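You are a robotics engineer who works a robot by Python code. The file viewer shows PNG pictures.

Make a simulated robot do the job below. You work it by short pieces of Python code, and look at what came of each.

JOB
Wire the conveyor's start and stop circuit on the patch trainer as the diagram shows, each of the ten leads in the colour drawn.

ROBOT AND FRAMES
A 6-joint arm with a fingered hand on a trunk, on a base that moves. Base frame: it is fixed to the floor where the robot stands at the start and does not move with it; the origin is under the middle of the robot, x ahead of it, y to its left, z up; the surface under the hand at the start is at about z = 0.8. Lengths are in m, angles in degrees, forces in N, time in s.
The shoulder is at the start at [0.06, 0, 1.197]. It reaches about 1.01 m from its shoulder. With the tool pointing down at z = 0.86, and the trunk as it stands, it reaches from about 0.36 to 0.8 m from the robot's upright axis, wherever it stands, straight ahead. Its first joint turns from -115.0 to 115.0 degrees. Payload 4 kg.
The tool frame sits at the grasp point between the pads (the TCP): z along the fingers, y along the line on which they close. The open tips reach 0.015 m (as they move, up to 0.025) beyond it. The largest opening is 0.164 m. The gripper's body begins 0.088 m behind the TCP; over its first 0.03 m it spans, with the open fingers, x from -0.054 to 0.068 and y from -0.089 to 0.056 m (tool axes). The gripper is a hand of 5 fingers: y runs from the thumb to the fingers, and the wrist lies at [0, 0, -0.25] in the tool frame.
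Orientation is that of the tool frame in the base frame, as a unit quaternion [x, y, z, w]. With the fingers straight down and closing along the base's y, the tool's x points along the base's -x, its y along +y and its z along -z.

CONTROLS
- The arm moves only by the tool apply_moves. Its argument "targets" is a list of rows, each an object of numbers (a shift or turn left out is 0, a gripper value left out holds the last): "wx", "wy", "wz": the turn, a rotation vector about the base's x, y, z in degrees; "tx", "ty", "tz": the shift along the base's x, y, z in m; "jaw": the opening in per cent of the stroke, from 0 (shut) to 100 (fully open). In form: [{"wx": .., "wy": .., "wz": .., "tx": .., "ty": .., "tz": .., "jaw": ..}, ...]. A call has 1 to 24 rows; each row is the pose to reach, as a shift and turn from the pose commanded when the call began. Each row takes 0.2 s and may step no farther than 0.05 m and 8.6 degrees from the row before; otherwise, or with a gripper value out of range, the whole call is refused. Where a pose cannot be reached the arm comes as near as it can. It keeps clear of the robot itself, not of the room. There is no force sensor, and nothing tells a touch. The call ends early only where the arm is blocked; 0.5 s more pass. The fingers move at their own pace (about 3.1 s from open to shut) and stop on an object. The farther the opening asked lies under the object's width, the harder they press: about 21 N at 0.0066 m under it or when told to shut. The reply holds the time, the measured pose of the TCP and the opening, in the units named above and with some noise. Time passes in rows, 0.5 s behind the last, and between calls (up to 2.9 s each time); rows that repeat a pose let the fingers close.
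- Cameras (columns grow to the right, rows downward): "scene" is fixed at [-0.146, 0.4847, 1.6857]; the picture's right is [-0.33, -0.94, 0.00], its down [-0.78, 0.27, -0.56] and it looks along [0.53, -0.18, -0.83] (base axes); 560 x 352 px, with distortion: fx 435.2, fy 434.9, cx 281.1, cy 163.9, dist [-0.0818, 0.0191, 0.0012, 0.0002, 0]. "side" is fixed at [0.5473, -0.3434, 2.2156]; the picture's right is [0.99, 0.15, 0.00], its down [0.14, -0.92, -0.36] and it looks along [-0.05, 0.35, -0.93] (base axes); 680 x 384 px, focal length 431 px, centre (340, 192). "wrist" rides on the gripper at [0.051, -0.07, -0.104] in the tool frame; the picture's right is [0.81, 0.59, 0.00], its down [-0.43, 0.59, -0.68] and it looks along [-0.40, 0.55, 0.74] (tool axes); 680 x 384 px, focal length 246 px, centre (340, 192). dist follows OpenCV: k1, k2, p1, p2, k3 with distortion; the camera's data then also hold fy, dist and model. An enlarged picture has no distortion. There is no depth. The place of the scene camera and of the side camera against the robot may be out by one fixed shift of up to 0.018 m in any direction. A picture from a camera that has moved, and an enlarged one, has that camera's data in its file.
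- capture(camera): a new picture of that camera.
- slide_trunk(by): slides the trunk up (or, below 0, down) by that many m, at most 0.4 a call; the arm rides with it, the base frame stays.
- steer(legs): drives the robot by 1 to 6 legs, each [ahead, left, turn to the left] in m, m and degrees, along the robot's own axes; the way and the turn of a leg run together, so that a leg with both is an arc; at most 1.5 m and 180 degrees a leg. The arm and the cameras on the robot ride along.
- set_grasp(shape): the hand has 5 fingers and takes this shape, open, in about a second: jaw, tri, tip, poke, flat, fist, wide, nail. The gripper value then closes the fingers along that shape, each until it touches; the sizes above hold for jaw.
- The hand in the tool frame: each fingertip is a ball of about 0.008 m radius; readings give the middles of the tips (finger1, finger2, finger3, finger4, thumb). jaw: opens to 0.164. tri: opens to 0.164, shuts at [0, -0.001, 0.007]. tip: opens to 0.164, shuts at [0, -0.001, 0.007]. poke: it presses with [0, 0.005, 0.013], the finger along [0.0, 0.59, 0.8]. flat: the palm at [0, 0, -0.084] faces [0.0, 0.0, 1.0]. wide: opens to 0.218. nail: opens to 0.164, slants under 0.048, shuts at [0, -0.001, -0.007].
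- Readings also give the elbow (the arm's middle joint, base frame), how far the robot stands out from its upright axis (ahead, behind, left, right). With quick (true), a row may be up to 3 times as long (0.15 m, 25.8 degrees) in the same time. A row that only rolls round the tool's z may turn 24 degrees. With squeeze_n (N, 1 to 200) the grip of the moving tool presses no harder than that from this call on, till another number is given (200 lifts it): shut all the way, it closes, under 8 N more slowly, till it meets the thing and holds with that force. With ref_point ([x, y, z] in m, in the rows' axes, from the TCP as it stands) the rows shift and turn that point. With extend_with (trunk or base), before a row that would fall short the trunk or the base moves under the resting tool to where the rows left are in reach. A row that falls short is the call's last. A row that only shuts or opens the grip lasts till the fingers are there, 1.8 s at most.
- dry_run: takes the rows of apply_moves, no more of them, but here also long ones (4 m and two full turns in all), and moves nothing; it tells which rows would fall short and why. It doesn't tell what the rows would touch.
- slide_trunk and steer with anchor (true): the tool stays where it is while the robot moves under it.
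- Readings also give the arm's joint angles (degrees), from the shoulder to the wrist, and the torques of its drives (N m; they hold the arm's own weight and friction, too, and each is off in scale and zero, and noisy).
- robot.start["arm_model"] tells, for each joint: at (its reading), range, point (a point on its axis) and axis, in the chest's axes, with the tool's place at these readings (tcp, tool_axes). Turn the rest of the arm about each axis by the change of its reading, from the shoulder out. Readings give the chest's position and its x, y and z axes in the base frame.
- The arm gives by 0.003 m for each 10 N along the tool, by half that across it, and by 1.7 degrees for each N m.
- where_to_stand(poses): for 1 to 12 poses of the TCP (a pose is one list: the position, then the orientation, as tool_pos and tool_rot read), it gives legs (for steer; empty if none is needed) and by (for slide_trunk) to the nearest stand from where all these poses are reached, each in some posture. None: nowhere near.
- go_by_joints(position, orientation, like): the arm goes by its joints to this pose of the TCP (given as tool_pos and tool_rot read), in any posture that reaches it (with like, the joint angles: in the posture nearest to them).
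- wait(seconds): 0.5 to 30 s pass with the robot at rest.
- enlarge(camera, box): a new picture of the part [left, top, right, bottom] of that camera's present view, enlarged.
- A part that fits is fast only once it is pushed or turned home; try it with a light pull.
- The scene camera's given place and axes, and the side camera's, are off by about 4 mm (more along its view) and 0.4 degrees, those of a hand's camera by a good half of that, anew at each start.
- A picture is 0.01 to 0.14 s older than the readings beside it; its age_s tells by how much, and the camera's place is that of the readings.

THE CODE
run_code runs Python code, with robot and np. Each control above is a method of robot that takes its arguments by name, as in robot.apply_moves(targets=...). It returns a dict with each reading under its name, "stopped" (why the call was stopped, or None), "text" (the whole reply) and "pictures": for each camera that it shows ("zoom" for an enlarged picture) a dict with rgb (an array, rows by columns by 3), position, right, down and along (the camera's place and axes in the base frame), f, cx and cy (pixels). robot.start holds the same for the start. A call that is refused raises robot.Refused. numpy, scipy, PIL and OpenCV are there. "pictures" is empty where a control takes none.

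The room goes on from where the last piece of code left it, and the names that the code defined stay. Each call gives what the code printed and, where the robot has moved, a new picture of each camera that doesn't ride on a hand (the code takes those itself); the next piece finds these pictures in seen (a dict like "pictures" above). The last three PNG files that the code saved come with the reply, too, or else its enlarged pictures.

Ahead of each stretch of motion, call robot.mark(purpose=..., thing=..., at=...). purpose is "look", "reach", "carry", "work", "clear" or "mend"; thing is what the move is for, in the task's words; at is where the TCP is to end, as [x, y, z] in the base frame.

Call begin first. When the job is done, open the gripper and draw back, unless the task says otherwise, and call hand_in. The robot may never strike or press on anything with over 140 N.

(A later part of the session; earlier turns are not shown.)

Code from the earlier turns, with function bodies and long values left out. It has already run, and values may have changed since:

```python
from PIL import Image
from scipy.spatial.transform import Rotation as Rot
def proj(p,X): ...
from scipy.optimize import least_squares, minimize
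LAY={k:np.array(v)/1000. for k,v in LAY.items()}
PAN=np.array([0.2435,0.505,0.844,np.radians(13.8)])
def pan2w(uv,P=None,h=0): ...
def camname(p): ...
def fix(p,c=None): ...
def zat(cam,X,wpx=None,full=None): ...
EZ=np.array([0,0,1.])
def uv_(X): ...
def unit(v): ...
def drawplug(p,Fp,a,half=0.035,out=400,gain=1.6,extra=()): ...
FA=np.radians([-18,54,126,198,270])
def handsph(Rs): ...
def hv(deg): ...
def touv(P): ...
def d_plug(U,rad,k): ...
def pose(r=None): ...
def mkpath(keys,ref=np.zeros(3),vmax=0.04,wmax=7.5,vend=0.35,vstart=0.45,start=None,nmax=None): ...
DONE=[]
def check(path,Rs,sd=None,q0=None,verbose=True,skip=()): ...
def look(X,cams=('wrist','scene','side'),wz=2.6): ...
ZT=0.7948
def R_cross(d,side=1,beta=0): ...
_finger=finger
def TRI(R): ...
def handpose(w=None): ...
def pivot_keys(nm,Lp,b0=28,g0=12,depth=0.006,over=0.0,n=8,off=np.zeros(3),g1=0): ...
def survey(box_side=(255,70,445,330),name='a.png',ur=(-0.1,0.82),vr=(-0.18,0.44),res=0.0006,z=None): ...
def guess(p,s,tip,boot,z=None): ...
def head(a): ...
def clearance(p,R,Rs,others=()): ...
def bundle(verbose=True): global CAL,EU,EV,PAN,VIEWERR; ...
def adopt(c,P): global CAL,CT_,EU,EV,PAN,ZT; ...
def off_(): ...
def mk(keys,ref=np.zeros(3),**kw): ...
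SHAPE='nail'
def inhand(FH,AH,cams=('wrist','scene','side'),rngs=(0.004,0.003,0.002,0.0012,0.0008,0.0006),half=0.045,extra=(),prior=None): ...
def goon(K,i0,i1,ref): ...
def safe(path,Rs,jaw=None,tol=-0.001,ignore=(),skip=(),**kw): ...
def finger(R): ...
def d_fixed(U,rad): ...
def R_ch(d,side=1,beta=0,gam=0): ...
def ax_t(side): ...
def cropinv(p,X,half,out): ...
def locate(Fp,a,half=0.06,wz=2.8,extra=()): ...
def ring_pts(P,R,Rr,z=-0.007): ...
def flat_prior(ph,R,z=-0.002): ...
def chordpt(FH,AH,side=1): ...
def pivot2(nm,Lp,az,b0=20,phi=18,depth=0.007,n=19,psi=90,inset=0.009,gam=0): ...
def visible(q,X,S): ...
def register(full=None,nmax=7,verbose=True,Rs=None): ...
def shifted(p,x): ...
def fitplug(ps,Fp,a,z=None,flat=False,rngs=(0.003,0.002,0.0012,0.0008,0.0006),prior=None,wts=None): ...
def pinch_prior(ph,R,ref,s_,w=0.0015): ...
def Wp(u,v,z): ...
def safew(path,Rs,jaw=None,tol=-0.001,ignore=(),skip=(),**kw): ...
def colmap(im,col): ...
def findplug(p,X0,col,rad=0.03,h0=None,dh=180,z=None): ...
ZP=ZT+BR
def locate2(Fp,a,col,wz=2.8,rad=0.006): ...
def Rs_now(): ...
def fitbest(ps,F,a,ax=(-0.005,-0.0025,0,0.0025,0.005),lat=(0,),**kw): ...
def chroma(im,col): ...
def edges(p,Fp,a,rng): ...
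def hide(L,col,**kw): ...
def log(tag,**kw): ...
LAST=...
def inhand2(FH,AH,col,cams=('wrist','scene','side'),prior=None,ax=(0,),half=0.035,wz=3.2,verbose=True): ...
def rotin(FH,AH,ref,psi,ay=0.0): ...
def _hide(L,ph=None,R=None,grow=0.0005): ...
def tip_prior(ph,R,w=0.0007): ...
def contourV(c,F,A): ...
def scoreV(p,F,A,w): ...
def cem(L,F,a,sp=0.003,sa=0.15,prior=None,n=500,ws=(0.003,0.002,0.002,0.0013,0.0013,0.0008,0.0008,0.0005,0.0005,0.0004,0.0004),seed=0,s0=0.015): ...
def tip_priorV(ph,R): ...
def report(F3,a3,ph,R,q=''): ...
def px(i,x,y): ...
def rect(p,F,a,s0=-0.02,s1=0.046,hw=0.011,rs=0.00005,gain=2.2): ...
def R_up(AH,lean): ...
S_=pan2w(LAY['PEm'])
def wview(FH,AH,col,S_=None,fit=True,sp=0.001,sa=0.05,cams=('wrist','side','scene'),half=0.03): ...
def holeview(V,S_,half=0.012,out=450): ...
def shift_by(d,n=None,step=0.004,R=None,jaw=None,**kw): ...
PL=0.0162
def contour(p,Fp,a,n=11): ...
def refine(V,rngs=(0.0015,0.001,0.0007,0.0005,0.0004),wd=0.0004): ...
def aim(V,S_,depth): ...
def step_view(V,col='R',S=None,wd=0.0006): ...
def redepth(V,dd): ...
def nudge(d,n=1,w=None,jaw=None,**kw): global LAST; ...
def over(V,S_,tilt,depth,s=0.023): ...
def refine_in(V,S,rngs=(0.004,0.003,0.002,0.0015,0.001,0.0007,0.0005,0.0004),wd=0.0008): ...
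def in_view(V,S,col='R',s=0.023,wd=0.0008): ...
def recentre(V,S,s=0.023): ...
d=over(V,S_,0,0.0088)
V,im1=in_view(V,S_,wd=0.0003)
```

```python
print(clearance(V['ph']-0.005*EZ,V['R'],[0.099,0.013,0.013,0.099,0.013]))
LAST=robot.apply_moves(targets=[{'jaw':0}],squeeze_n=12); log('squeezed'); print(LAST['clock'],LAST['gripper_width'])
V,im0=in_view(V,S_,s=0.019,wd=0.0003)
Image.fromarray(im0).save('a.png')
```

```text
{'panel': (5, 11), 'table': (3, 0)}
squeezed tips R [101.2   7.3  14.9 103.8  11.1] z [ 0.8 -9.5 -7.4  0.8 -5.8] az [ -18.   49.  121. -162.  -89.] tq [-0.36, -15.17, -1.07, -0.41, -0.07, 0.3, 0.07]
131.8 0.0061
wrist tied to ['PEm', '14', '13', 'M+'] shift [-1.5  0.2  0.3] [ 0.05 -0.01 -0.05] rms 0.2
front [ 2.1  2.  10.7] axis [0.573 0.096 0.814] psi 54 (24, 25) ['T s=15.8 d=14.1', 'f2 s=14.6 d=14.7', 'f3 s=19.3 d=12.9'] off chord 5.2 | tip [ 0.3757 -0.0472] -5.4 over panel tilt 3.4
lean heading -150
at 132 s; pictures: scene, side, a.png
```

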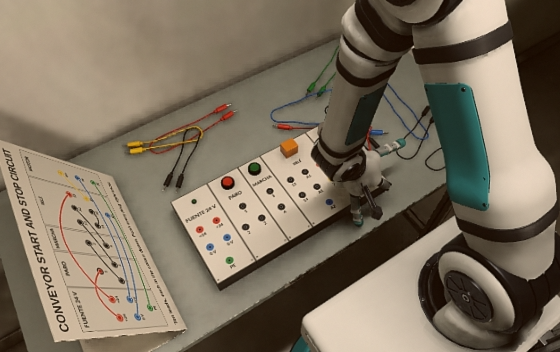

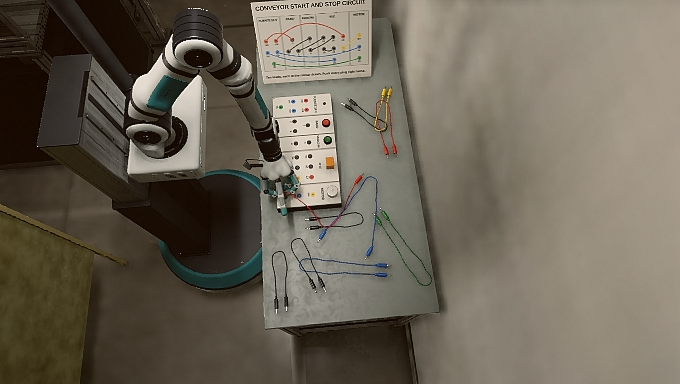

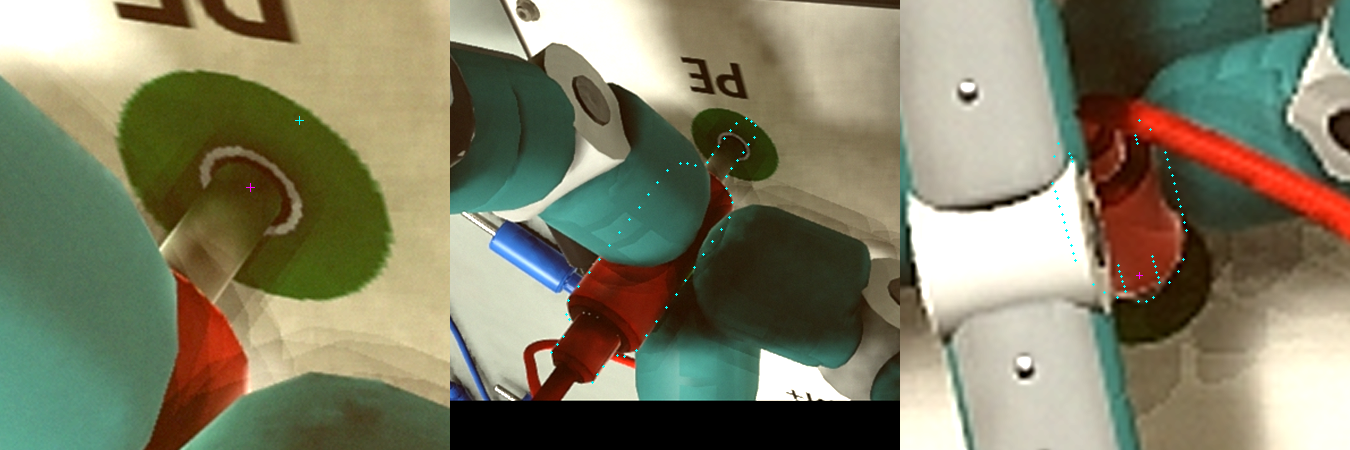

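```python
nudge(-0.004*EZ,3); V,im1=in_view(V,S_,s=0.018,wd=0.0003); log('in')
Image.fromarray(im1).save('a.png'); print(clearance(V['ph'],V['R'],[0.099,0.013,0.013,0.099,0.013]))
```

```text
t 132.8 width 0.0058 
wrist tied to ['A2', 'PEm', '14', '13', 'M+'] shift [ 0.4 -0.9 -0.7] [ 0.04  0.03 -0.02] rms 0.3
front [ 1.9  1.4 11.3] axis [0.566 0.102 0.818] psi 55 (23, 25) ['T s=16.2 d=13.9', 'f2 s=15.7 d=15.7', 'f3 s=18.5 d=12.9'] off chord 5.4 | tip [ 0.3756 -0.0473] -9.6 over panel tilt 2.8
lean heading -157
in tips R [ 93.9   7.6  14.2 105.3  11.2] z [  5.  -10.2  -6.2   0.3  -5.9] az [ -19.   55.  122. -162.  -88.] tq [0.14, -15.24, -0.61, -1.3, -0.05, 0.09, 0.04]
{'panel': (6, 11), 'table': (3, 0)}
at 133 s; pictures: scene, side, a.png
```

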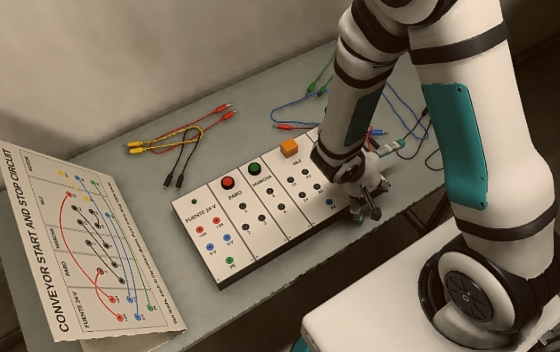

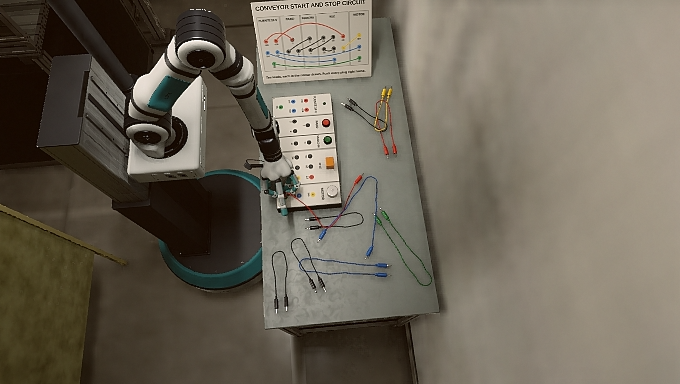

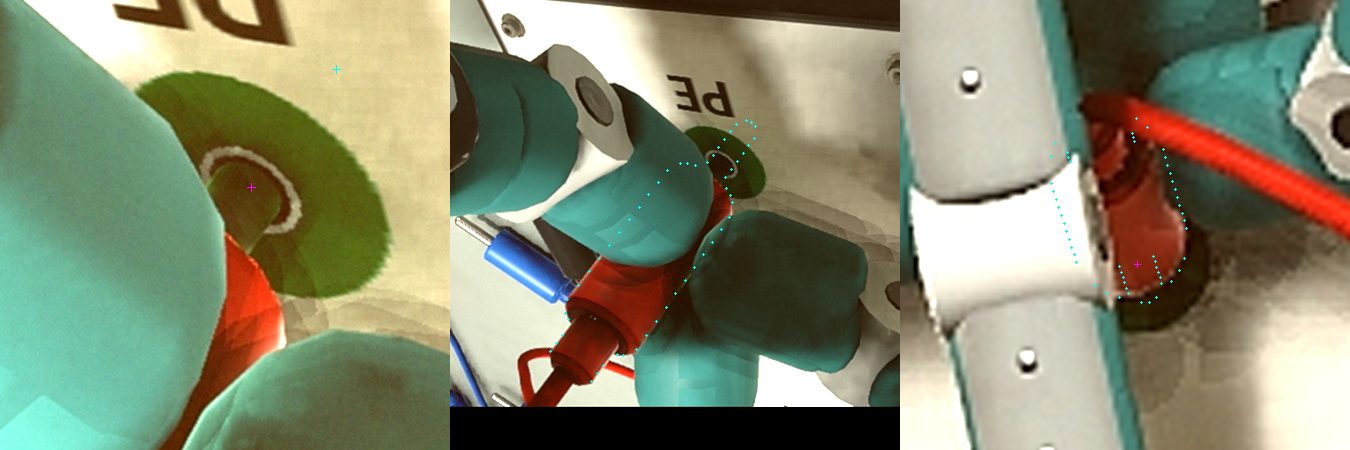

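```python
def Rv(h): return R_cross(hv(h),1,0)
o=V['ph']-pose()[0]; hgt=0.0162-0.0092
ref=np.array([0,0,-0.005]); Pg=S_+(hgt+0.0255)*EZ; R1=Rv(186)
cur=V['ph']+V['R']@ref
robot.mark(purpose='reach',thing='red lead: grip the standing plug from above',at=list(map(float,Pg-R1@ref)))
path=mkpath([(cur-o+0.0005*EZ,V['R']),(0.5*(cur+Pg)+0.001*EZ-o,Rot.from_matrix([V['R'],R1]).mean().as_matrix()),(Pg-o,R1)],ref,vmax=0.004,wmax=6,vstart=0.2)
path=[(pose()[0],pose()[1])]+path
if safew(path,TRI(0.021),jaw=15):
    log('upright'); x,obs=register(); ph,R=handpose(); ph=ph+x[:3]
    L=hide(look(S_+0.02*EZ,wz=3.2),'R',ph=ph,R=R); L[0]=dict(shifted(L[0],x),hide=L[0]['hide'],col='R')
    V=dict(x=x,ph=ph,R=R,F=S_+hgt*EZ,a=-EZ,L=L,cam=L[0]['position'])
    V=refine_in(V,S_,wd=0.002)
    Image.fromarray(np.hstack([drawplug(p,V['F'],V['a'],0.035,500,2.0,extra=[S_]) for p in L])).save('a.png')
```

```text
rows 10 joint margin 5 chest 0.119 step 23 min q5 15 end [ 21.  27. 136.   0.  17. -27.] {'panel': 4, 'table': 6}
t 136.2 err mm [1.5 1.2 1.6] deg 0.35 width 0.0247 q [21.2, 26.0, 0.0, 136.3, 1.0, 17.8, -28.5]
upright tips R [117.5  19.9  19.9 118.7  20.2] z [-10.8  -8.2  -7.1 -10.4  -7.4] az [ -18.   53.  129. -162.  -91.] tq [-0.04, -15.16, -0.69, -2.5, 0.22, 0.03, -0.12]
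wrist tied to ['24', 'M+'] shift [-0.3 -1.8 -0.4] [ 0.    0.03 -0.05] rms 0.2
front [-0.4 -0.9 20.3] axis [ 0.033 -0.004  0.999] psi 88 (26, 30) ['T s=27.6 d=19.5', 'f2 s=28.1 d=21.4', 'f3 s=27.8 d=19.7'] off chord -5.4 | tip [ 0.3757 -0.047 ] -8.6 over panel tilt 2.2
at 136 s; pictures: scene, side, a.png
```

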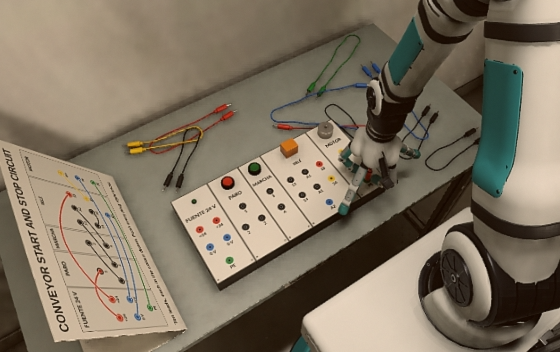

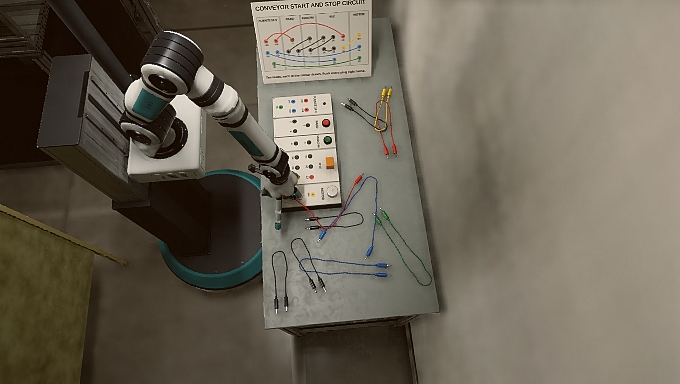

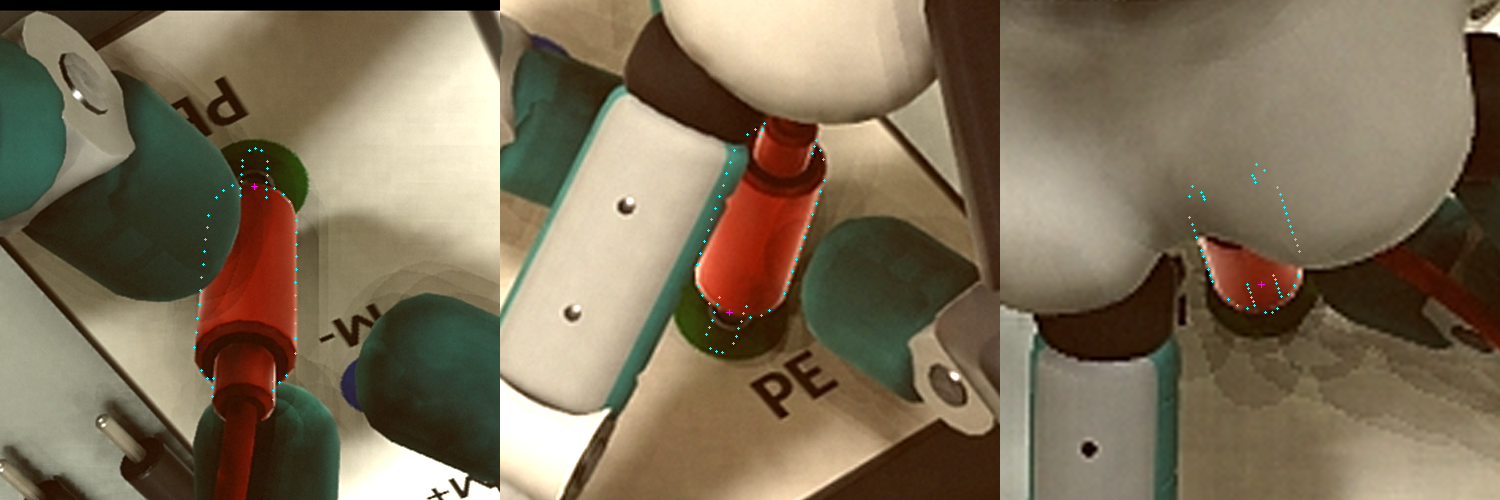

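```python
P=V['F']-0.0262*V['a']; d=P-(V['ph']+V['R']@np.array([0,0,-0.007])); print(np.round(d*1000,1))
LAST=robot.apply_moves(targets=[dict(tx=float(d[0]),ty=float(d[1]),tz=float(d[2]),jaw=15),dict(tx=float(d[0]),ty=float(d[1]),tz=float(d[2]),jaw=0)],squeeze_n=12); log('tripod'); print(LAST['clock'],LAST['gripper_width'])
FH=np.array([0,0,0.0192]); AH=np.array([0,0,1.]); tipH=FH+PL*AH
S2=pan2w(LAY['23']); ph,R=handpose()
robot.mark(purpose='carry',thing='red lead to socket 23',at=list(map(float,S2+0.0355*EZ)))
nudge(0.017*EZ,4); log('out')
V=wview(FH,AH,'R',fit=False,cams=('wrist','scene','side')); V=refine(V,rngs=(0.003,0.002,0.0015,0.001,0.0007,0.0005,0.0004),wd=0.001)
Image.fromarray(np.hstack([drawplug(p,V['F'],V['a'],0.035,500,2.0,extra=[S_]) for p in V['L']])).save('a.png')
```

```text
[-0.3 -1.5 -1.1]
tripod tips R [110.1  10.8  12.2 108.4  11.7] z [-4.9 -8.3 -7.2 -2.3 -7.5] az [ -18.   55.  124. -162.  -91.] tq [0.23, -15.41, -0.87, -2.27, -0.03, 0.0, 0.1]
138.0 0.0074
t 139.3 width 0.0074 
out tips R [93.3 10.8 12.7 96.5 11.7] z [ 3.7 -8.3 -7.5  3.7 -7.5] az [ -18.   55.  121. -162.  -91.] tq [-0.18, -14.53, -1.04, -2.78, -0.03, 0.03, 0.08]
wrist tied to ['PEm', '24', '13'] shift [-0.4 -1.3 -0.5] [-0.02  0.01  0.02] rms 0.1
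front [ 1.3  0.2 19.8] axis [0.075 0.012 0.997] psi 86 (26, 31) ['T s=27.5 d=11.6', 'f2 s=27.5 d=11.4', 'f3 s=27.7 d=12.3'] off chord -2.6 | tip [ 0.3757 -0.047 ] 6.4 over panel tilt 4.7
at 139 s; pictures: scene, side, a.png
```

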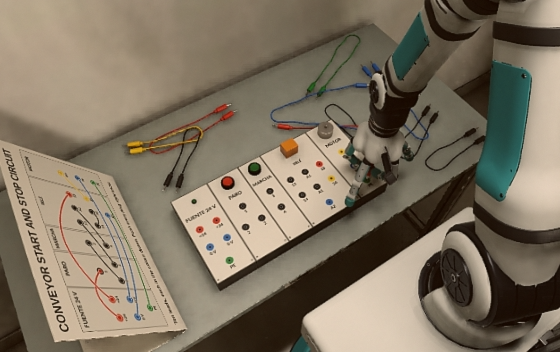

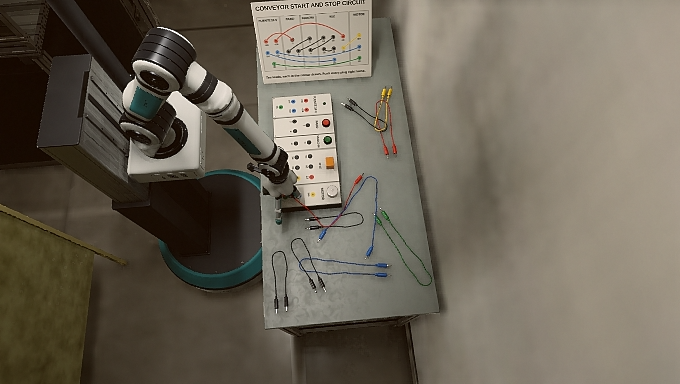

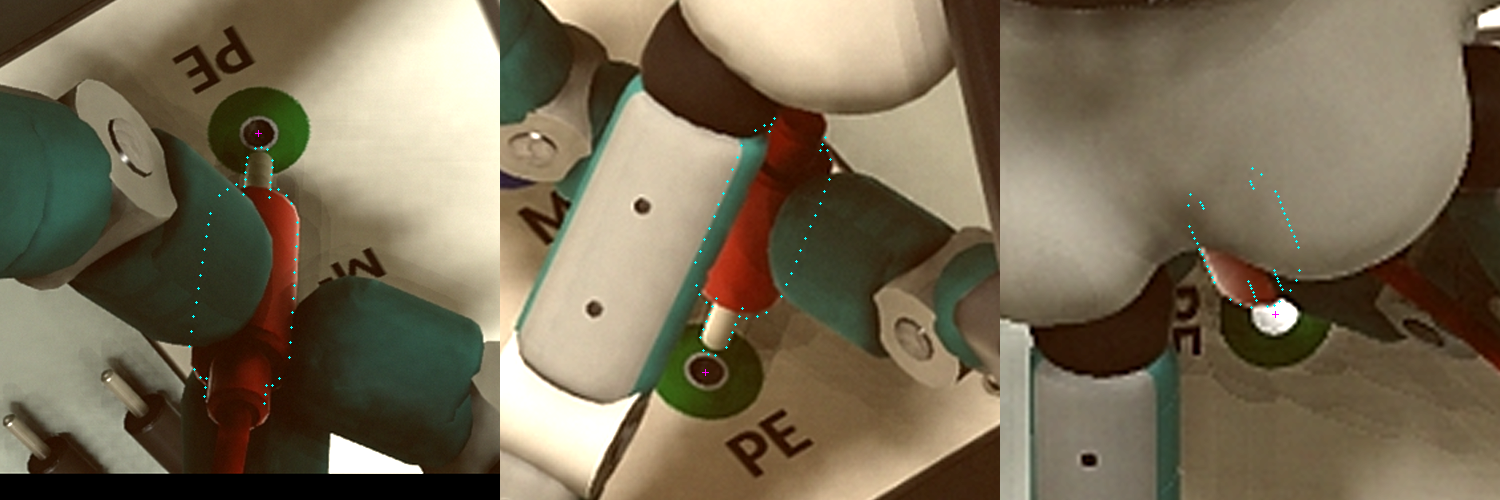

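```python
HELD2=[0.099,0.013,0.013,0.099,0.013]
p,R0=pose(); T=V['F']+PL*V['a']; d=S2+0.004*EZ-T
path=mkpath([(p+0.5*d+0.008*EZ,R0),(p+d+0.002*EZ-0.03*d,R0),(p+d,R0)],vmax=0.03)
if safew(path,HELD2,jaw=0):
    V=wview(V['FH'],V['AH'],'R',fit=False,cams=('wrist','scene','side')); V=refine(V,wd=0.0002)
    Image.fromarray(np.hstack([holeview(V,S2,out=500)]+[drawplug(p,V['F'],V['a'],0.035,500,2.0,extra=[S2]) for p in V['L'][:2]])).save('a.png')
    print(np.round((uv_(V['F']+PL*V['a'])-uv_(S2))*1000,1))
```

```text
rows 6 joint margin 12 chest 0.138 step 3 min q5 20 end [  8.  31. 123.   1.  26. -15.] {'relay': 28, 'panel': 26}
t 140.9 err mm [-1.4  1.5  2.2] deg 0.11 width 0.0075 q [8.5, 29.9, 0.0, 124.0, 0.5, 26.3, -15.3]
wrist tied to ['A1l', '24', 'A1u', '13', '23', 'PEm', '3'] shift [ 0.3 -1.  -0.8] [ 0.01  0.02 -0.1 ] rms 0.3
front [ 1.1  0.5 19.7] axis [0.062 0.008 0.998] psi 86 (33, 35) ['T s=27.3 d=12.0', 'f2 s=27.6 d=10.9', 'f3 s=27.6 d=12.1'] off chord -2.9 | tip [0.3104 0.0466] 5.9 over panel tilt 3.8
[-0.3 -0.5  5.9]
at 141 s; pictures: scene, side, a.png
```

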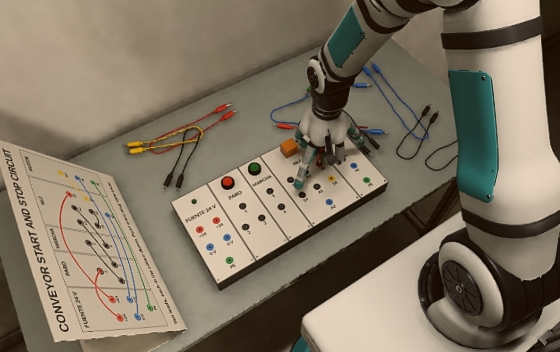

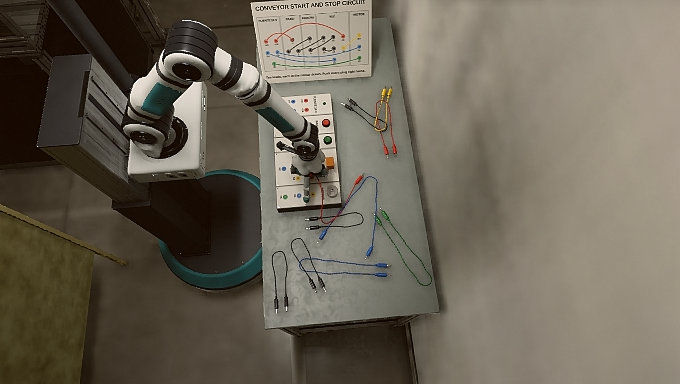

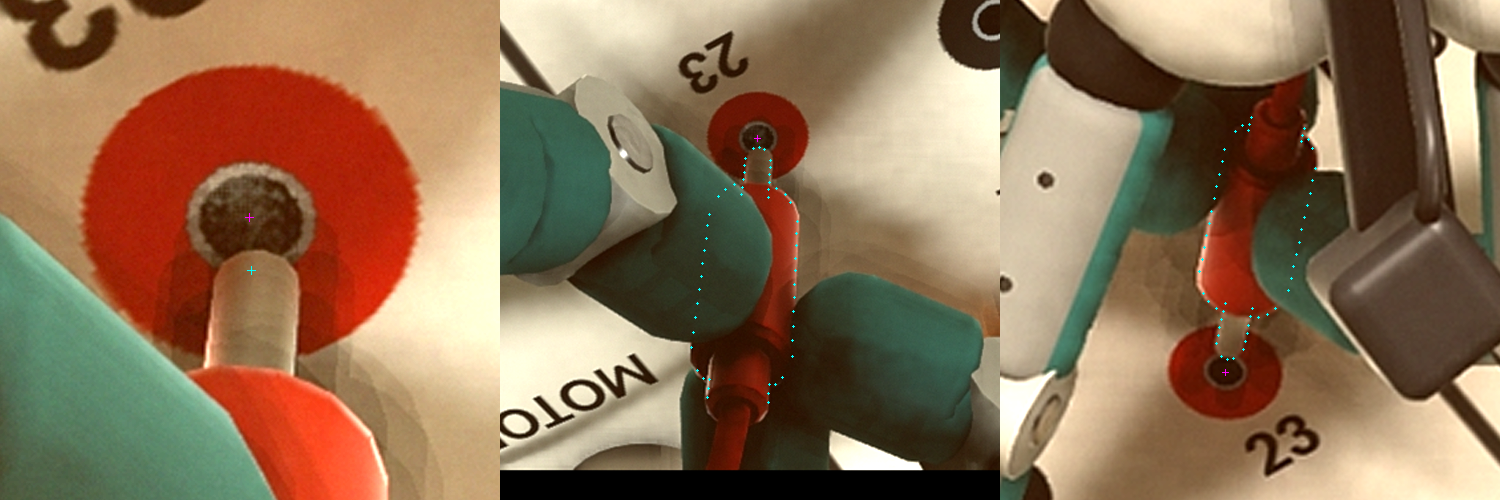

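```python
def rel(ds,jaw=None,**kw):
    global LAST
    rows=[dict(tx=float(d[0]),ty=float(d[1]),tz=float(d[2]),**({} if jaw is None else {'jaw':float(jaw[i] if isinstance(jaw,list) else jaw)})) for i,d in enumerate(ds)]
    LAST=robot.apply_moves(targets=rows,**kw); print('t',LAST['clock'],'width',LAST['gripper_width'],LAST['stopped'] or '')
def push_rows(V,S,end=0.0175,k=0.7):
    T=V['F']+PL*V['a']; d0=S-T; dl=(T-(V['F']-0.026*V['a']))*[1,1,0]*k
    return [d0+0.002*EZ,d0-0.001*EZ,d0-0.004*EZ+dl*0.7]+[d0-z*EZ+dl for z in np.linspace(0.007,end,4)]
robot.mark(purpose='work',thing='red lead: push its plug home in socket 23',at=list(map(float,S2+0.019*EZ)))
rel(push_rows(V,S2)); log('home')
def seat_view(V,S,col,cams=('wrist','scene','side')):
    V2=wview(V['FH'],V['AH'],col,fit=False,cams=cams); V2['a']=-EZ; V2['F']=S+max((V2['F']-S)[2],0)*EZ
    V2=refine_in(V2,S,rngs=(0.002,0.0015,0.001,0.0007,0.0005,0.0004),wd=0.0005); print('gap under the body %.1f mm'%((V2['F']-S)[2]*1000))
    return V2,np.hstack([drawplug(p,S,-EZ,0.03,450,2.0) for p in V2['L']])
V,im=seat_view(V,S2,'R'); Image.fromarray(im).save('a.png')
```

```text
t 142.8 width 0.0087 
home tips R [93.3 11.8 12.2 93.4 12.8] z [ 3.7 -8.7 -7.   5.1 -7.3] az [ -18.   52.  125. -162.  -91.] tq [0.0, -14.92, -0.79, -1.83, 0.12, -0.53, 0.09]
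wrist tied to ['A1l', '24', 'A1u', 'PEm', '3'] shift [ 0.2 -1.7  0.1] [ 0.03 -0.02 -0.06] rms 0.3
front [-0.3 -0.5 18.2] axis [ 0.02  -0.057  0.998] psi 87 (22, 22) ['T s=24.8 d=13.8', 'f2 s=27.3 d=11.6', 'f3 s=25.9 d=10.9'] off chord -3.4 | tip [0.3107 0.0463] -13.7 over panel tilt 3.6
gap under the body 2.4 mm
at 143 s; pictures: scene, side, a.png
```

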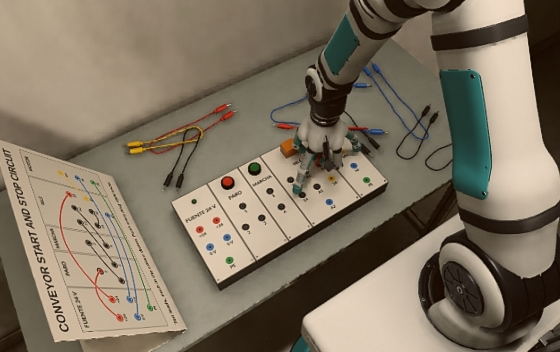

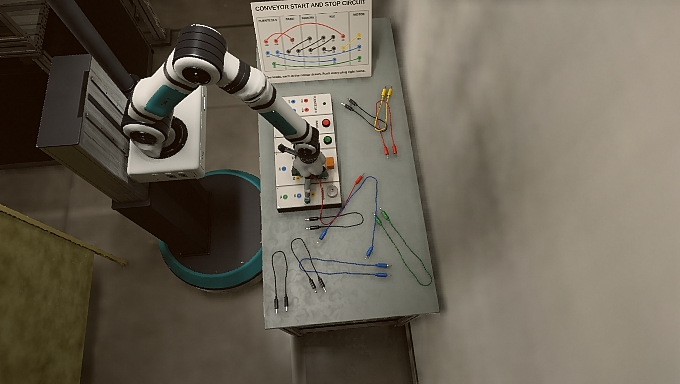

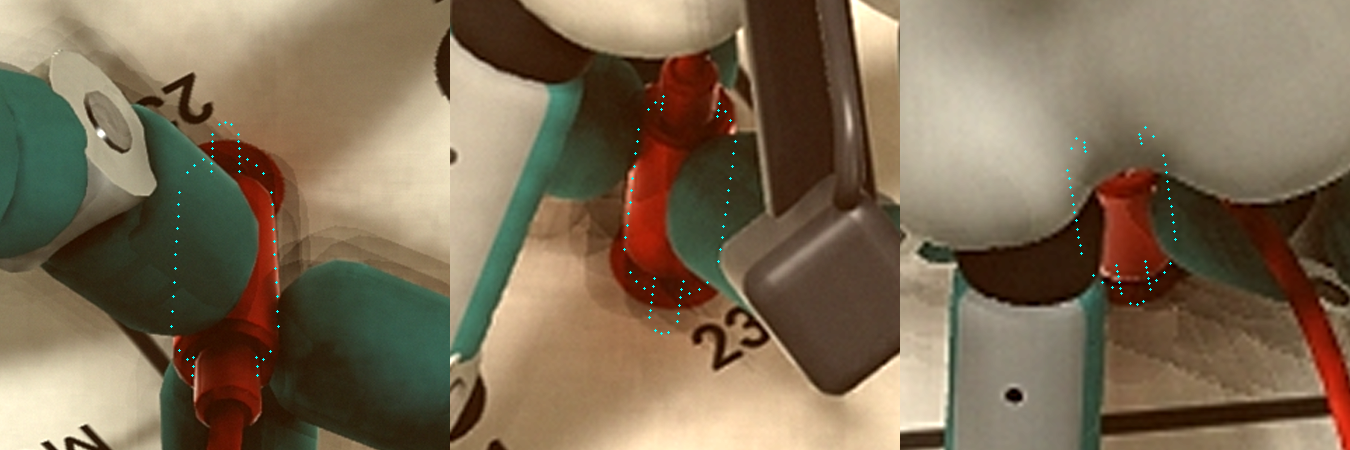

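```python
rel([-0.0005*EZ,-0.002*EZ,-0.004*EZ],jaw=0,squeeze_n=20); log('home')
V,im=seat_view(V,S2,'R'); Image.fromarray(im).save('a.png'); print('hand over panel %.1f'%((V['ph'][2]-PAN[2])*1000))
```

```text
t 143.9 width 0.0086 
home tips R [94.1 11.8 13.6 93.4 12.8] z [ 5.2 -8.7 -8.3  5.1 -7.3] az [ -17.   52.  120. -162.  -91.] tq [-0.42, -14.63, -0.82, -2.32, 0.09, -0.44, 0.07]
wrist tied to ['A1l', '24', 'A1u', 'PEm', '3'] shift [-0.5 -0.3 -0.4] [ 0.02 -0.   -0.01] rms 0.3
front [-0.1 -0.3 16.9] axis [-0.001 -0.004  1.   ] psi 90 (20, 20) ['T s=24.2 d=12.6', 'f2 s=25.6 d=12.0', 'f3 s=25.2 d=13.7'] off chord -3.4 | tip [0.3109 0.047 ] -16.4 over panel tilt 0.3
gap under the body -0.2 mm
hand over panel 16.7
at 144 s; pictures: scene, side, a.png
```

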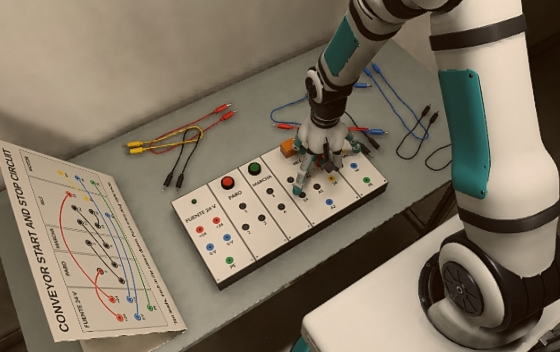

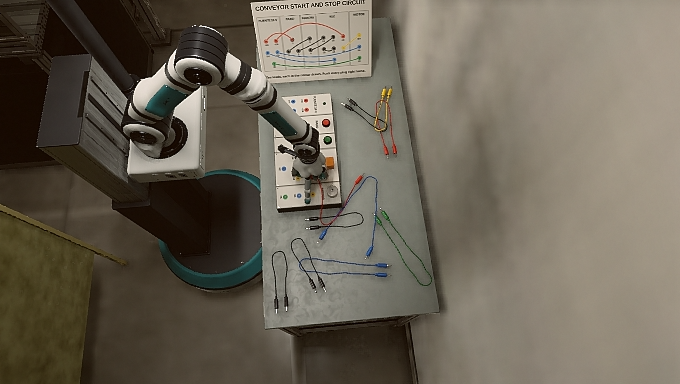

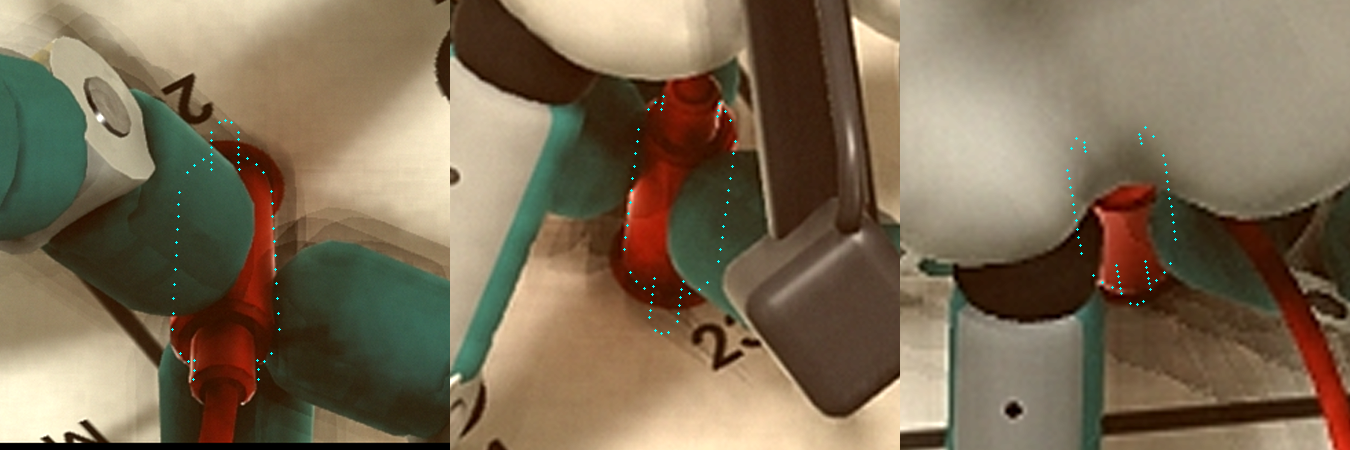

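```python
DONE.append('23')
def finger(R):
    M=np.array([0.045,-0.085])
    if R<0.09:
        if SHAPE=='nail':
            t=np.clip((R-0.032)/0.012,0,1); T=np.array([R,-0.007+0.014*t]); an=np.radians(74*(1-t)+t*(46-55*(R-0.029)/0.061)); D=T+0.0203*np.array([np.sin(an),-np.cos(an)])
            T=T+0.0035*np.array([np.sin(an),-np.cos(an)])+0.0022*np.array([np.cos(an),np.sin(an)])
        else: f=_finger(R); T,D=f[0][0],f[2][0]
        d=np.linalg.norm(D-M); e=(D-M)/d; d=min(d,0.0839)
        al=(0.05**2-0.034**2+d*d)/(2*d); P=M+al*e+np.sqrt(max(0.05**2-al*al,0))*np.array([e[1],-e[0]])
    else:
        t=np.clip((R-0.094)/0.024,0,1); T=np.array([0.094,0.003])*(1-t)+t*np.array([0.1175,-0.012]); D=np.array([0.091,-0.015])*(1-t)+t*np.array([0.1095,-0.029]); P=np.array([0.077,-0.046])*(1-t)+t*np.array([0.0875,-0.057])
    return [(T,0.0102),((T+D)/2,0.010),(D,0.009),(D*2/3+P/3,0.009),(D/3+P*2/3,0.0095),(P,0.0105),(P*2/3+M/3,0.0105),(P/3+M*2/3,0.0105),(M,0.011)]
def _hide(L,ph=None,R=None,grow=0.0003):
    if ph is None: ph,R=handpose()
    S=handsph(Rs_now()); S=np.vstack([S,[[0.025,-0.035,-0.14,0.012],[0.046,-0.063,-0.12,0.011]],[[0.043*np.cos(a),0.043*np.sin(a),-0.108,0.021] for a in FA]]); C=S[:,:3]@R.T+ph; rad=S[:,3]+grow; out=[]
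    for p in L:
        q=fix(p); c=q['position']; own=camname(p)=='wrist'; Cc,rr=(C[:45],rad[:45]) if own else (C,rad)
        def h(P,c=c,Cc=Cc,rr=rr):
            d=P-c; D=np.linalg.norm(d,axis=1); d=d/D[:,None]; t=np.clip(d@(Cc-c).T,0,D[:,None]-0.004)
            return (np.linalg.norm(Cc[None]-c-t[...,None]*d[:,None],axis=2)-rr).min(1)<0
        q=dict(q); q['hide']=h; q['cam']=camname(p); out.append(q)
    return out
def Rs_now():
    ft=np.array(LAST['fingertips']); r=np.hypot(ft[:,0],ft[:,1]); return list(r)
HELD=[0.108,0.012,0.013,0.108,0.0125]; HELD2=[0.094,0.012,0.012,0.094,0.012]; OPEN=[0.118,0.02,0.02,0.118,0.02]
def minclear(p,R,RsL,done,skip=(),fixed=('button','lamp','relay','motor','diagram','wall')):
    w={}
    for Rs in RsL:
        S=handsph(Rs); U=touv(S[:,:3]@R.T+p); o={k:v for k,v in d_fixed(U,S[:,3]).items() if k in fixed}
        if 'button' in o: o['button']=o['button']-0.005
        for k in done:
            if k not in skip: o[k]=d_plug(U,S[:,3],k)
        for k,v in o.items(): w[k]=min(w.get(k,9),v.min())
    k=min(w,key=w.get); return w[k],k
def yaws(k,done):
    out=[]
    for h in range(0,360,4):
        c=min(minclear(pan2w(LAY[k],h=z),Rv(h),[HELD2,HELD,OPEN],done,(k,)) for z in (0.0165,0.028,0.04)); out.append((h,c[0],c[1]))
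    return out
def runs(o,th=0.002):
    r=[];cur=None
    for h,c,k in o:
        if c>th: cur=[h,h,c,h] if cur is None else [cur[0],h]+([c,h] if c>cur[2] else cur[2:])
        elif cur: r.append(cur); cur=None
    if cur: r.append(cur)
    return ' '.join('%d-%d(%d@%d)'%(a,b,c*1000,d) for a,b,c,d in r)
order=['A1l','14','A1u','4','13','2r','3','2l','1','+24l','+24r','24','M+','0Vr','0Vl','A2','M-','PEf','PEm']
dn=['23']
for k in order: print(k,runs(yaws(k,dn))); dn.append(k)
```

```text
A1l 0-52(25@0) 88-88(2@88) 120-160(21@140) 192-268(25@216) 304-304(2@304) 336-356(22@356)
14 0-0(3@0) 24-24(2@24) 84-84(3@84) 156-216(21@196) 240-240(2@240) 300-300(3@300) 328-356(21@340)
A1u 92-96(5@92)
4 20-28(12@24) 92-92(2@92) 144-184(23@172) 212-212(6@212) 236-244(12@240) 308-308(2@308) 356-356(6@356)
13 156-156(3@156) 236-236(3@236) 300-300(3@300)
2r 16-32(11@20) 100-104(5@100) 148-184(21@176) 212-212(3@212) 232-248(11@236) 316-328(16@324) 356-356(3@356)
3 96-96(3@96) 148-148(2@148) 212-216(2@212) 252-252(4@252)
2l 20-24(3@24) 84-96(5@92) 156-184(14@176) 212-212(5@212) 236-240(3@240) 300-328(12@320) 356-356(5@356)
1 88-112(13@104) 140-140(2@140) 184-184(3@184) 328-328(3@328)
+24l 0-0(3@0) 32-156(26@112) 184-184(5@184) 212-216(9@212) 248-300(18@292) 328-328(5@328) 356-356(9@356)
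+24r 140-156(6@144) 184-192(8@184) 204-204(3@204) 336-336(3@336) 348-352(5@348)
24 56-60(3@60) 120-120(2@120) 272-276(3@276) 336-336(2@336)
M+ 32-32(3@32) 104-112(7@108) 176-176(3@176) 208-208(2@208) 248-272(11@256) 320-328(7@324)
0Vr 80-100(6@96) 168-168(3@168) 296-328(9@320)
0Vl 24-24(3@24) 84-88(3@88) 240-240(3@240) 300-304(3@304)
A2 24-24(3@24) 60-60(2@60) 84-84(2@84) 240-240(3@240) 276-276(2@276) 300-300(2@300)
M- 32-32(3@32) 52-56(3@52) 104-116(7@108) 176-176(3@176) 248-272(11@256) 320-332(7@324)
PEf 44-48(4@44) 72-72(3@72) 96-104(4@100) 140-148(5@144) 212-212(3@212) 260-264(4@260) 288-288(3@288) 312-316(4@316) 356-356(3@356)
PEm 32-60(12@40) 84-96(12@92) 116-116(2@116) 176-192(11@180) 240-276(12@256) 300-312(12@308) 332-332(2@332)
at 144 s; pictures: none, as the robot has not moved
```

```python
import itertools
HS=np.arange(0,360,3); KS=list(LAY); CM={}; CF={}
Sall=np.vstack([handsph(r)[:45] for r in (HELD2,HELD,OPEN)])
for k in KS:
    M=np.zeros((len(HS),len(KS))); Fx=np.zeros(len(HS))
    for i,h in enumerate(HS):
        P=Sall[:,:3]@Rv(h).T; U=touv(np.vstack([P+pan2w(LAY[k],h=z) for z in (0.0165,0.028)])); rad=np.tile(Sall[:,3],2)
        o=d_fixed(U,rad); Fx[i]=min(o['button'].min()-0.006,o['lamp'].min(),o['relay'].min(),o['motor'].min(),o['diagram'].min()-0.005)
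        M[i]=[d_plug(U,rad,j).min() if j!=k else 9 for j in KS]
    CM[k]=M; CF[k]=Fx
def cl(k,done):
    c=np.minimum(CF[k],CM[k][:,[KS.index(j) for j in done]].min(1)); return c
def show(order,dn=None):
    dn=list(DONE if dn is None else dn)
    for k in order:
        c=cl(k,dn); print(k,runs([(h,x,0) for h,x in zip(HS,c)])); dn.append(k)
best=[]
blk=[('4','A1u'),('2r','13'),('14','A1l'),('2l','3')]
for perm in itertools.permutations(blk):
    for fl in itertools.product((0,1),repeat=4):
        od=[x for b,f in zip(perm,fl) for x in (b[::-1] if f else b)]; dn=['23']; m=[]
        for k in od: m.append(cl(k,dn).max()); dn.append(k)
        best.append((np.sort(np.round(m,4))[:3].tolist(),od))
best.sort(reverse=True)
for b in best[:8]: print(b)
show(['A1u','4','13','2r','A1l','14','3','2l'])
```

```text
([0.0042, 0.0043, 0.0133], ['A1u', '4', 'A1l', '14', '2r', '13', '3', '2l'])
([0.0042, 0.0043, 0.0133], ['A1u', '4', 'A1l', '14', '2r', '13', '2l', '3'])
([0.0042, 0.0043, 0.0133], ['A1u', '4', 'A1l', '14', '13', '2r', '3', '2l'])
([0.0042, 0.0043, 0.0133], ['A1u', '4', 'A1l', '14', '13', '2r', '2l', '3'])
([0.0042, 0.0043, 0.0133], ['4', 'A1u', 'A1l', '14', '2r', '13', '3', '2l'])
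([0.0042, 0.0043, 0.0133], ['4', 'A1u', 'A1l', '14', '2r', '13', '2l', '3'])
([0.0042, 0.0043, 0.0133], ['4', 'A1u', 'A1l', '14', '13', '2r', '3', '2l'])
([0.0042, 0.0043, 0.0133], ['4', 'A1u', 'A1l', '14', '13', '2r', '2l', '3'])
A1u 90-99(5@93) 162-198(10@180) 306-324(13@318)
4 21-30(12@24) 39-54(15@48) 90-90(3@90) 117-213(48@183) 237-246(12@240) 255-270(15@264) 306-306(3@306) 333-357(25@345)
13 0-21(12@6) 81-87(5@87) 153-186(11@171) 213-237(13@222) 297-303(5@303)
2r 18-33(11@21) 99-105(5@102) 147-210(22@180) 234-249(11@237) 315-354(20@327)
A1l 54-54(2@54) 90-90(2@90) 120-120(3@120) 240-240(3@240) 336-336(3@336)
14 192-192(3@192) 336-336(3@336)
3 96-96(3@96) 210-210(2@210) 252-252(4@252)
2l 21-27(4@21) 81-99(7@90) 153-186(14@177) 210-213(6@213) 237-243(4@237) 297-330(12@321) 354-357(6@357)
at 144 s; pictures: none, as the robot has not moved
```

```python
ORD=['A1u','4','A1l','14','13','2r','3','2l','1','+24l','+24r','0Vl','A2','0Vr','M-','24','M+','PEf','PEm']
show(ORD)
AHs=unit([0.515,0.088,0.853]); FHs=np.array([0.0034,0.001,0.0139])
allb=[k for k in LAY if k!='PEm']
for lean in range(180,260,10):
    Ri=R_up(AHs,lean); w={}
    for (tilt,dep) in ((23,-0.004),(23,0.003),(10,0.004),(0,0.009)):
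        pin=pan2w(LAY['PEm'])+(0.039-dep)*(np.cos(np.radians(tilt))*EZ-np.sin(np.radians(tilt))*hv(lean)); p=pin-Ri@(FHs-0.022*AHs)
        for Rs in (HELD,HELD2):
            S=handsph(Rs); U=touv(S[:,:3]@Ri.T+p); o=d_fixed(U,S[:,3])
            for k in allb: o[k]=d_plug(U,S[:,3],k)
            for k,v in o.items(): w[k]=min(w.get(k,9),v.min())
    print(lean,{k:round(v*1000) for k,v in w.items() if v<0.015})
w={}
for P_,R_1 in pivot_keys('NR',0.0345,b0=19,g0=2,n=19,depth=0.0065)[:12]:
    S=handsph(HELD); U=touv(S[:,:3]@R_1.T+P_+R_1@np.array([0,0.001,0.003])); o=d_fixed(U,S[:,3])
    for k in LAY: o[k]=d_plug(U,S[:,3],k)
    for k,v in o.items(): w[k]=min(w.get(k,9),v.min())
print('NR',{k:round(v*1000) for k,v in w.items() if v<0.02})
ts=survey()
```

```text
A1u 90-99(5@93) 162-198(10@180) 306-324(13@318)
4 21-30(12@24) 39-54(15@48) 90-90(3@90) 117-213(48@183) 237-246(12@240) 255-270(15@264) 306-306(3@306) 333-357(25@345)
A1l 30-54(15@48) 90-90(2@90) 120-120(3@120) 192-192(3@192) 240-270(15@264) 336-336(3@336)
14 0-0(3@0) 24-27(2@24) 153-159(4@159) 192-216(13@204) 336-357(18@351)
13 153-156(3@156) 234-237(4@237) 297-300(3@300)
2r 18-33(11@21) 99-105(5@102) 147-186(21@177) 210-210(5@210) 234-249(11@237) 315-330(16@324) 354-354(5@354)
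3 96-96(3@96) 210-210(2@210) 252-252(4@252)
2l 21-27(4@21) 81-99(7@90) 153-186(14@177) 210-213(6@213) 237-243(4@237) 297-330(12@321) 354-357(6@357)
1 90-114(12@102) 138-138(2@138) 183-186(3@183) 327-330(3@327)
+24l 0-0(2@0) 30-156(26@81) 183-186(5@186) 210-216(8@213) 246-300(20@291) 327-330(5@330) 354-357(8@357)
+24r 141-156(6@144) 183-195(9@186) 201-207(3@204) 333-339(3@336) 345-354(6@351)
0Vl 24-90(14@75) 120-120(3@120) 240-306(14@291)
A2 24-24(3@24) 60-60(2@60) 84-84(2@84) 108-111(7@108) 168-168(3@168) 240-240(3@240) 276-276(2@276) 300-300(2@300) 324-327(7@324)
0Vr 168-168(3@168)
M- 6-6(5@6) 30-30(5@30) 54-54(5@54) 90-114(23@99) 150-150(5@150) 174-174(5@174) 198-270(29@231) 306-330(23@315)
24 333-336(2@336)
M+ 6-6(2@6) 105-111(7@108) 150-150(2@150) 210-210(2@210) 249-273(10@258)
PEf 42-48(5@45) 72-72(3@72) 96-102(5@99) 138-150(5@144) 258-264(5@261) 288-288(3@288) 312-318(5@315)
PEm 30-60(12@39) 84-96(12@90) 174-192(11@180) 240-276(12@255) 300-312(12@306)
180 {'panel': 2, 'table': 11, '24': -5, 'M-': -1}
190 {'panel': 11, 'table': 11, '24': 2, 'M-': 0}
200 {'panel': 11, 'table': 11, '24': 11, 'M-': -3}
210 {'panel': 11, 'table': 11, 'M-': -1}
220 {'panel': 11, 'table': 11, 'M-': 2}
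230 {'panel': 11, 'table': 11, 'M-': 5}
240 {'panel': 11, 'table': 11, 'M-': 10}
250 {'panel': 11, 'table': 11, 'M-': 14}
NR {'panel': 4, 'table': 10, 'M-': 14, 'PEm': 19}
at 144 s; pictures: a.png
```

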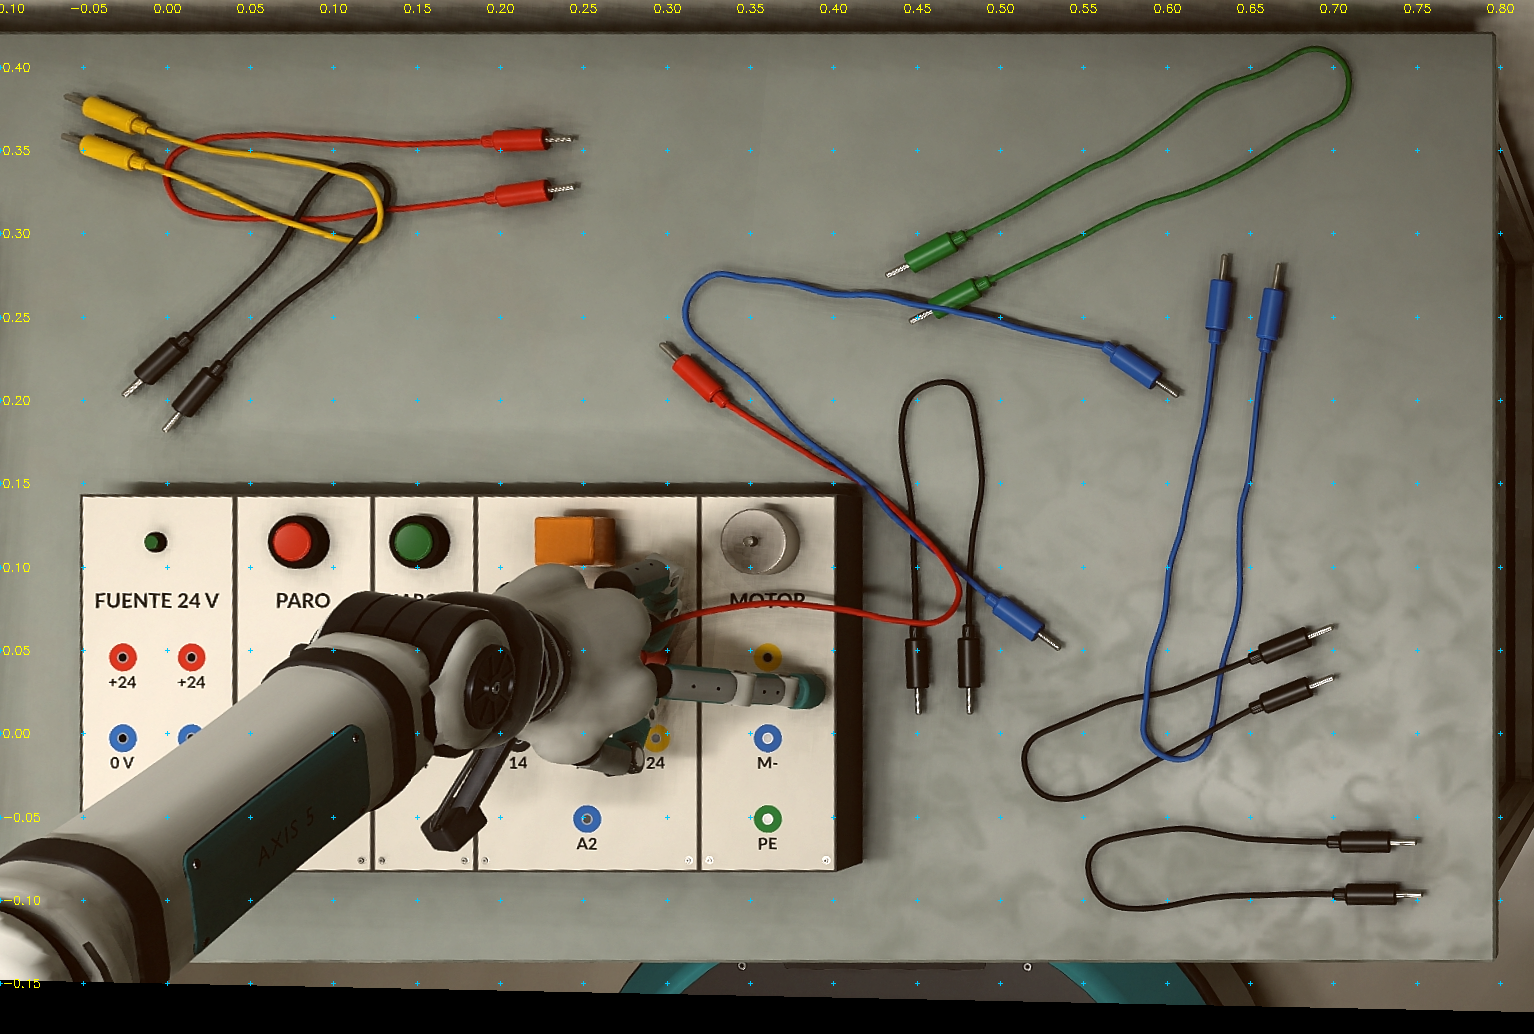

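```python
def tilefor(ts,X):
    return max(ts,key=lambda p:(lambda u:min(u[0],u[1],p['rgb'].shape[1]-u[0],p['rgb'].shape[0]-u[1]))(proj(fix(p),X)))
def measure(uv,h,col,cams=('side','scene'),rad=0.012,dh=20,z=None):
    """a lying plug, from the fixed cameras; uv: rough middle of its body"""
    z=ZP if z is None else z
    X=Wp(uv[0],uv[1],z); L=hide([zat(c,X) for c in cams],col)
    c=[findplug(p,X,col,rad,h,dh,z) for p in L]; F,a,s=max(c,key=lambda x:x[2])
    use=[p for p,x in zip(L,c) if x[2]>0.45 and np.linalg.norm(x[0]-F)<0.005] or L[:1]
    F,a,q=fitplug(use,F,a,flat=True,z=z,rngs=(0.002,0.0012,0.0008,0.0006))
    print('plug',np.round(uv_(F)[:2],4),'heading %.0f'%head(a),q,[round(x[2],2) for x in c],len(use))
    return F,a,np.hstack([drawplug(p,F,a,0.04,300,2.0) for p in L])
Fa,aa,i1=measure((0.722,-0.096),0,'K'); Fb,ab,i2=measure((0.722,-0.065),0,'K')
Image.fromarray(np.hstack([i1,i2])).save('a.png')
def yawkeys(P0,P1,h0,h1,zs=None,n=None,b0=0,b1=0):
    n=n or max(2,int(np.ceil(abs(h1-h0)/45))); return [(P0+(P1-P0)*t,R_cross(hv(h0+(h1-h0)*t),1,b0+(b1-b0)*t)) for t in np.linspace(0,1,n+1)[1:]]
ph,R=handpose(); hov=Fa-0.046*aa; hov[2]=ZT+0.034
for h1 in (360,0):
    keys=[(ph+0.001*EZ,R),(ph+0.06*EZ,R)]+yawkeys(ph+0.075*EZ,hov+0.075*EZ,186,h1)+[(hov,Rv(h1))]
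    path=mk(keys,vmax=0.06,wmax=14); o=off_(); c=check([(a+o,b) for a,b in path],OPEN,skip=('23',))
```

```text
plug [ 0.7406 -0.0957] heading 1 (39, 48) [0.44, 0.02] 1
plug [ 0.7422 -0.0639] heading 2 (20, 27) [0.4, 0.0] 1
rows 17 joint margin -5 chest 0.153 step 343 min q5 26 end [ 58.  47. 103.   0.  30. 122.] {'relay': 26, 'table': 30}
rows 18 joint margin 21 chest 0.154 step 11 min q5 26 end [ 58.  47. 103.   0.  30. 122.] {'relay': 25, 'table': 30}
at 144 s; pictures: a.png
```

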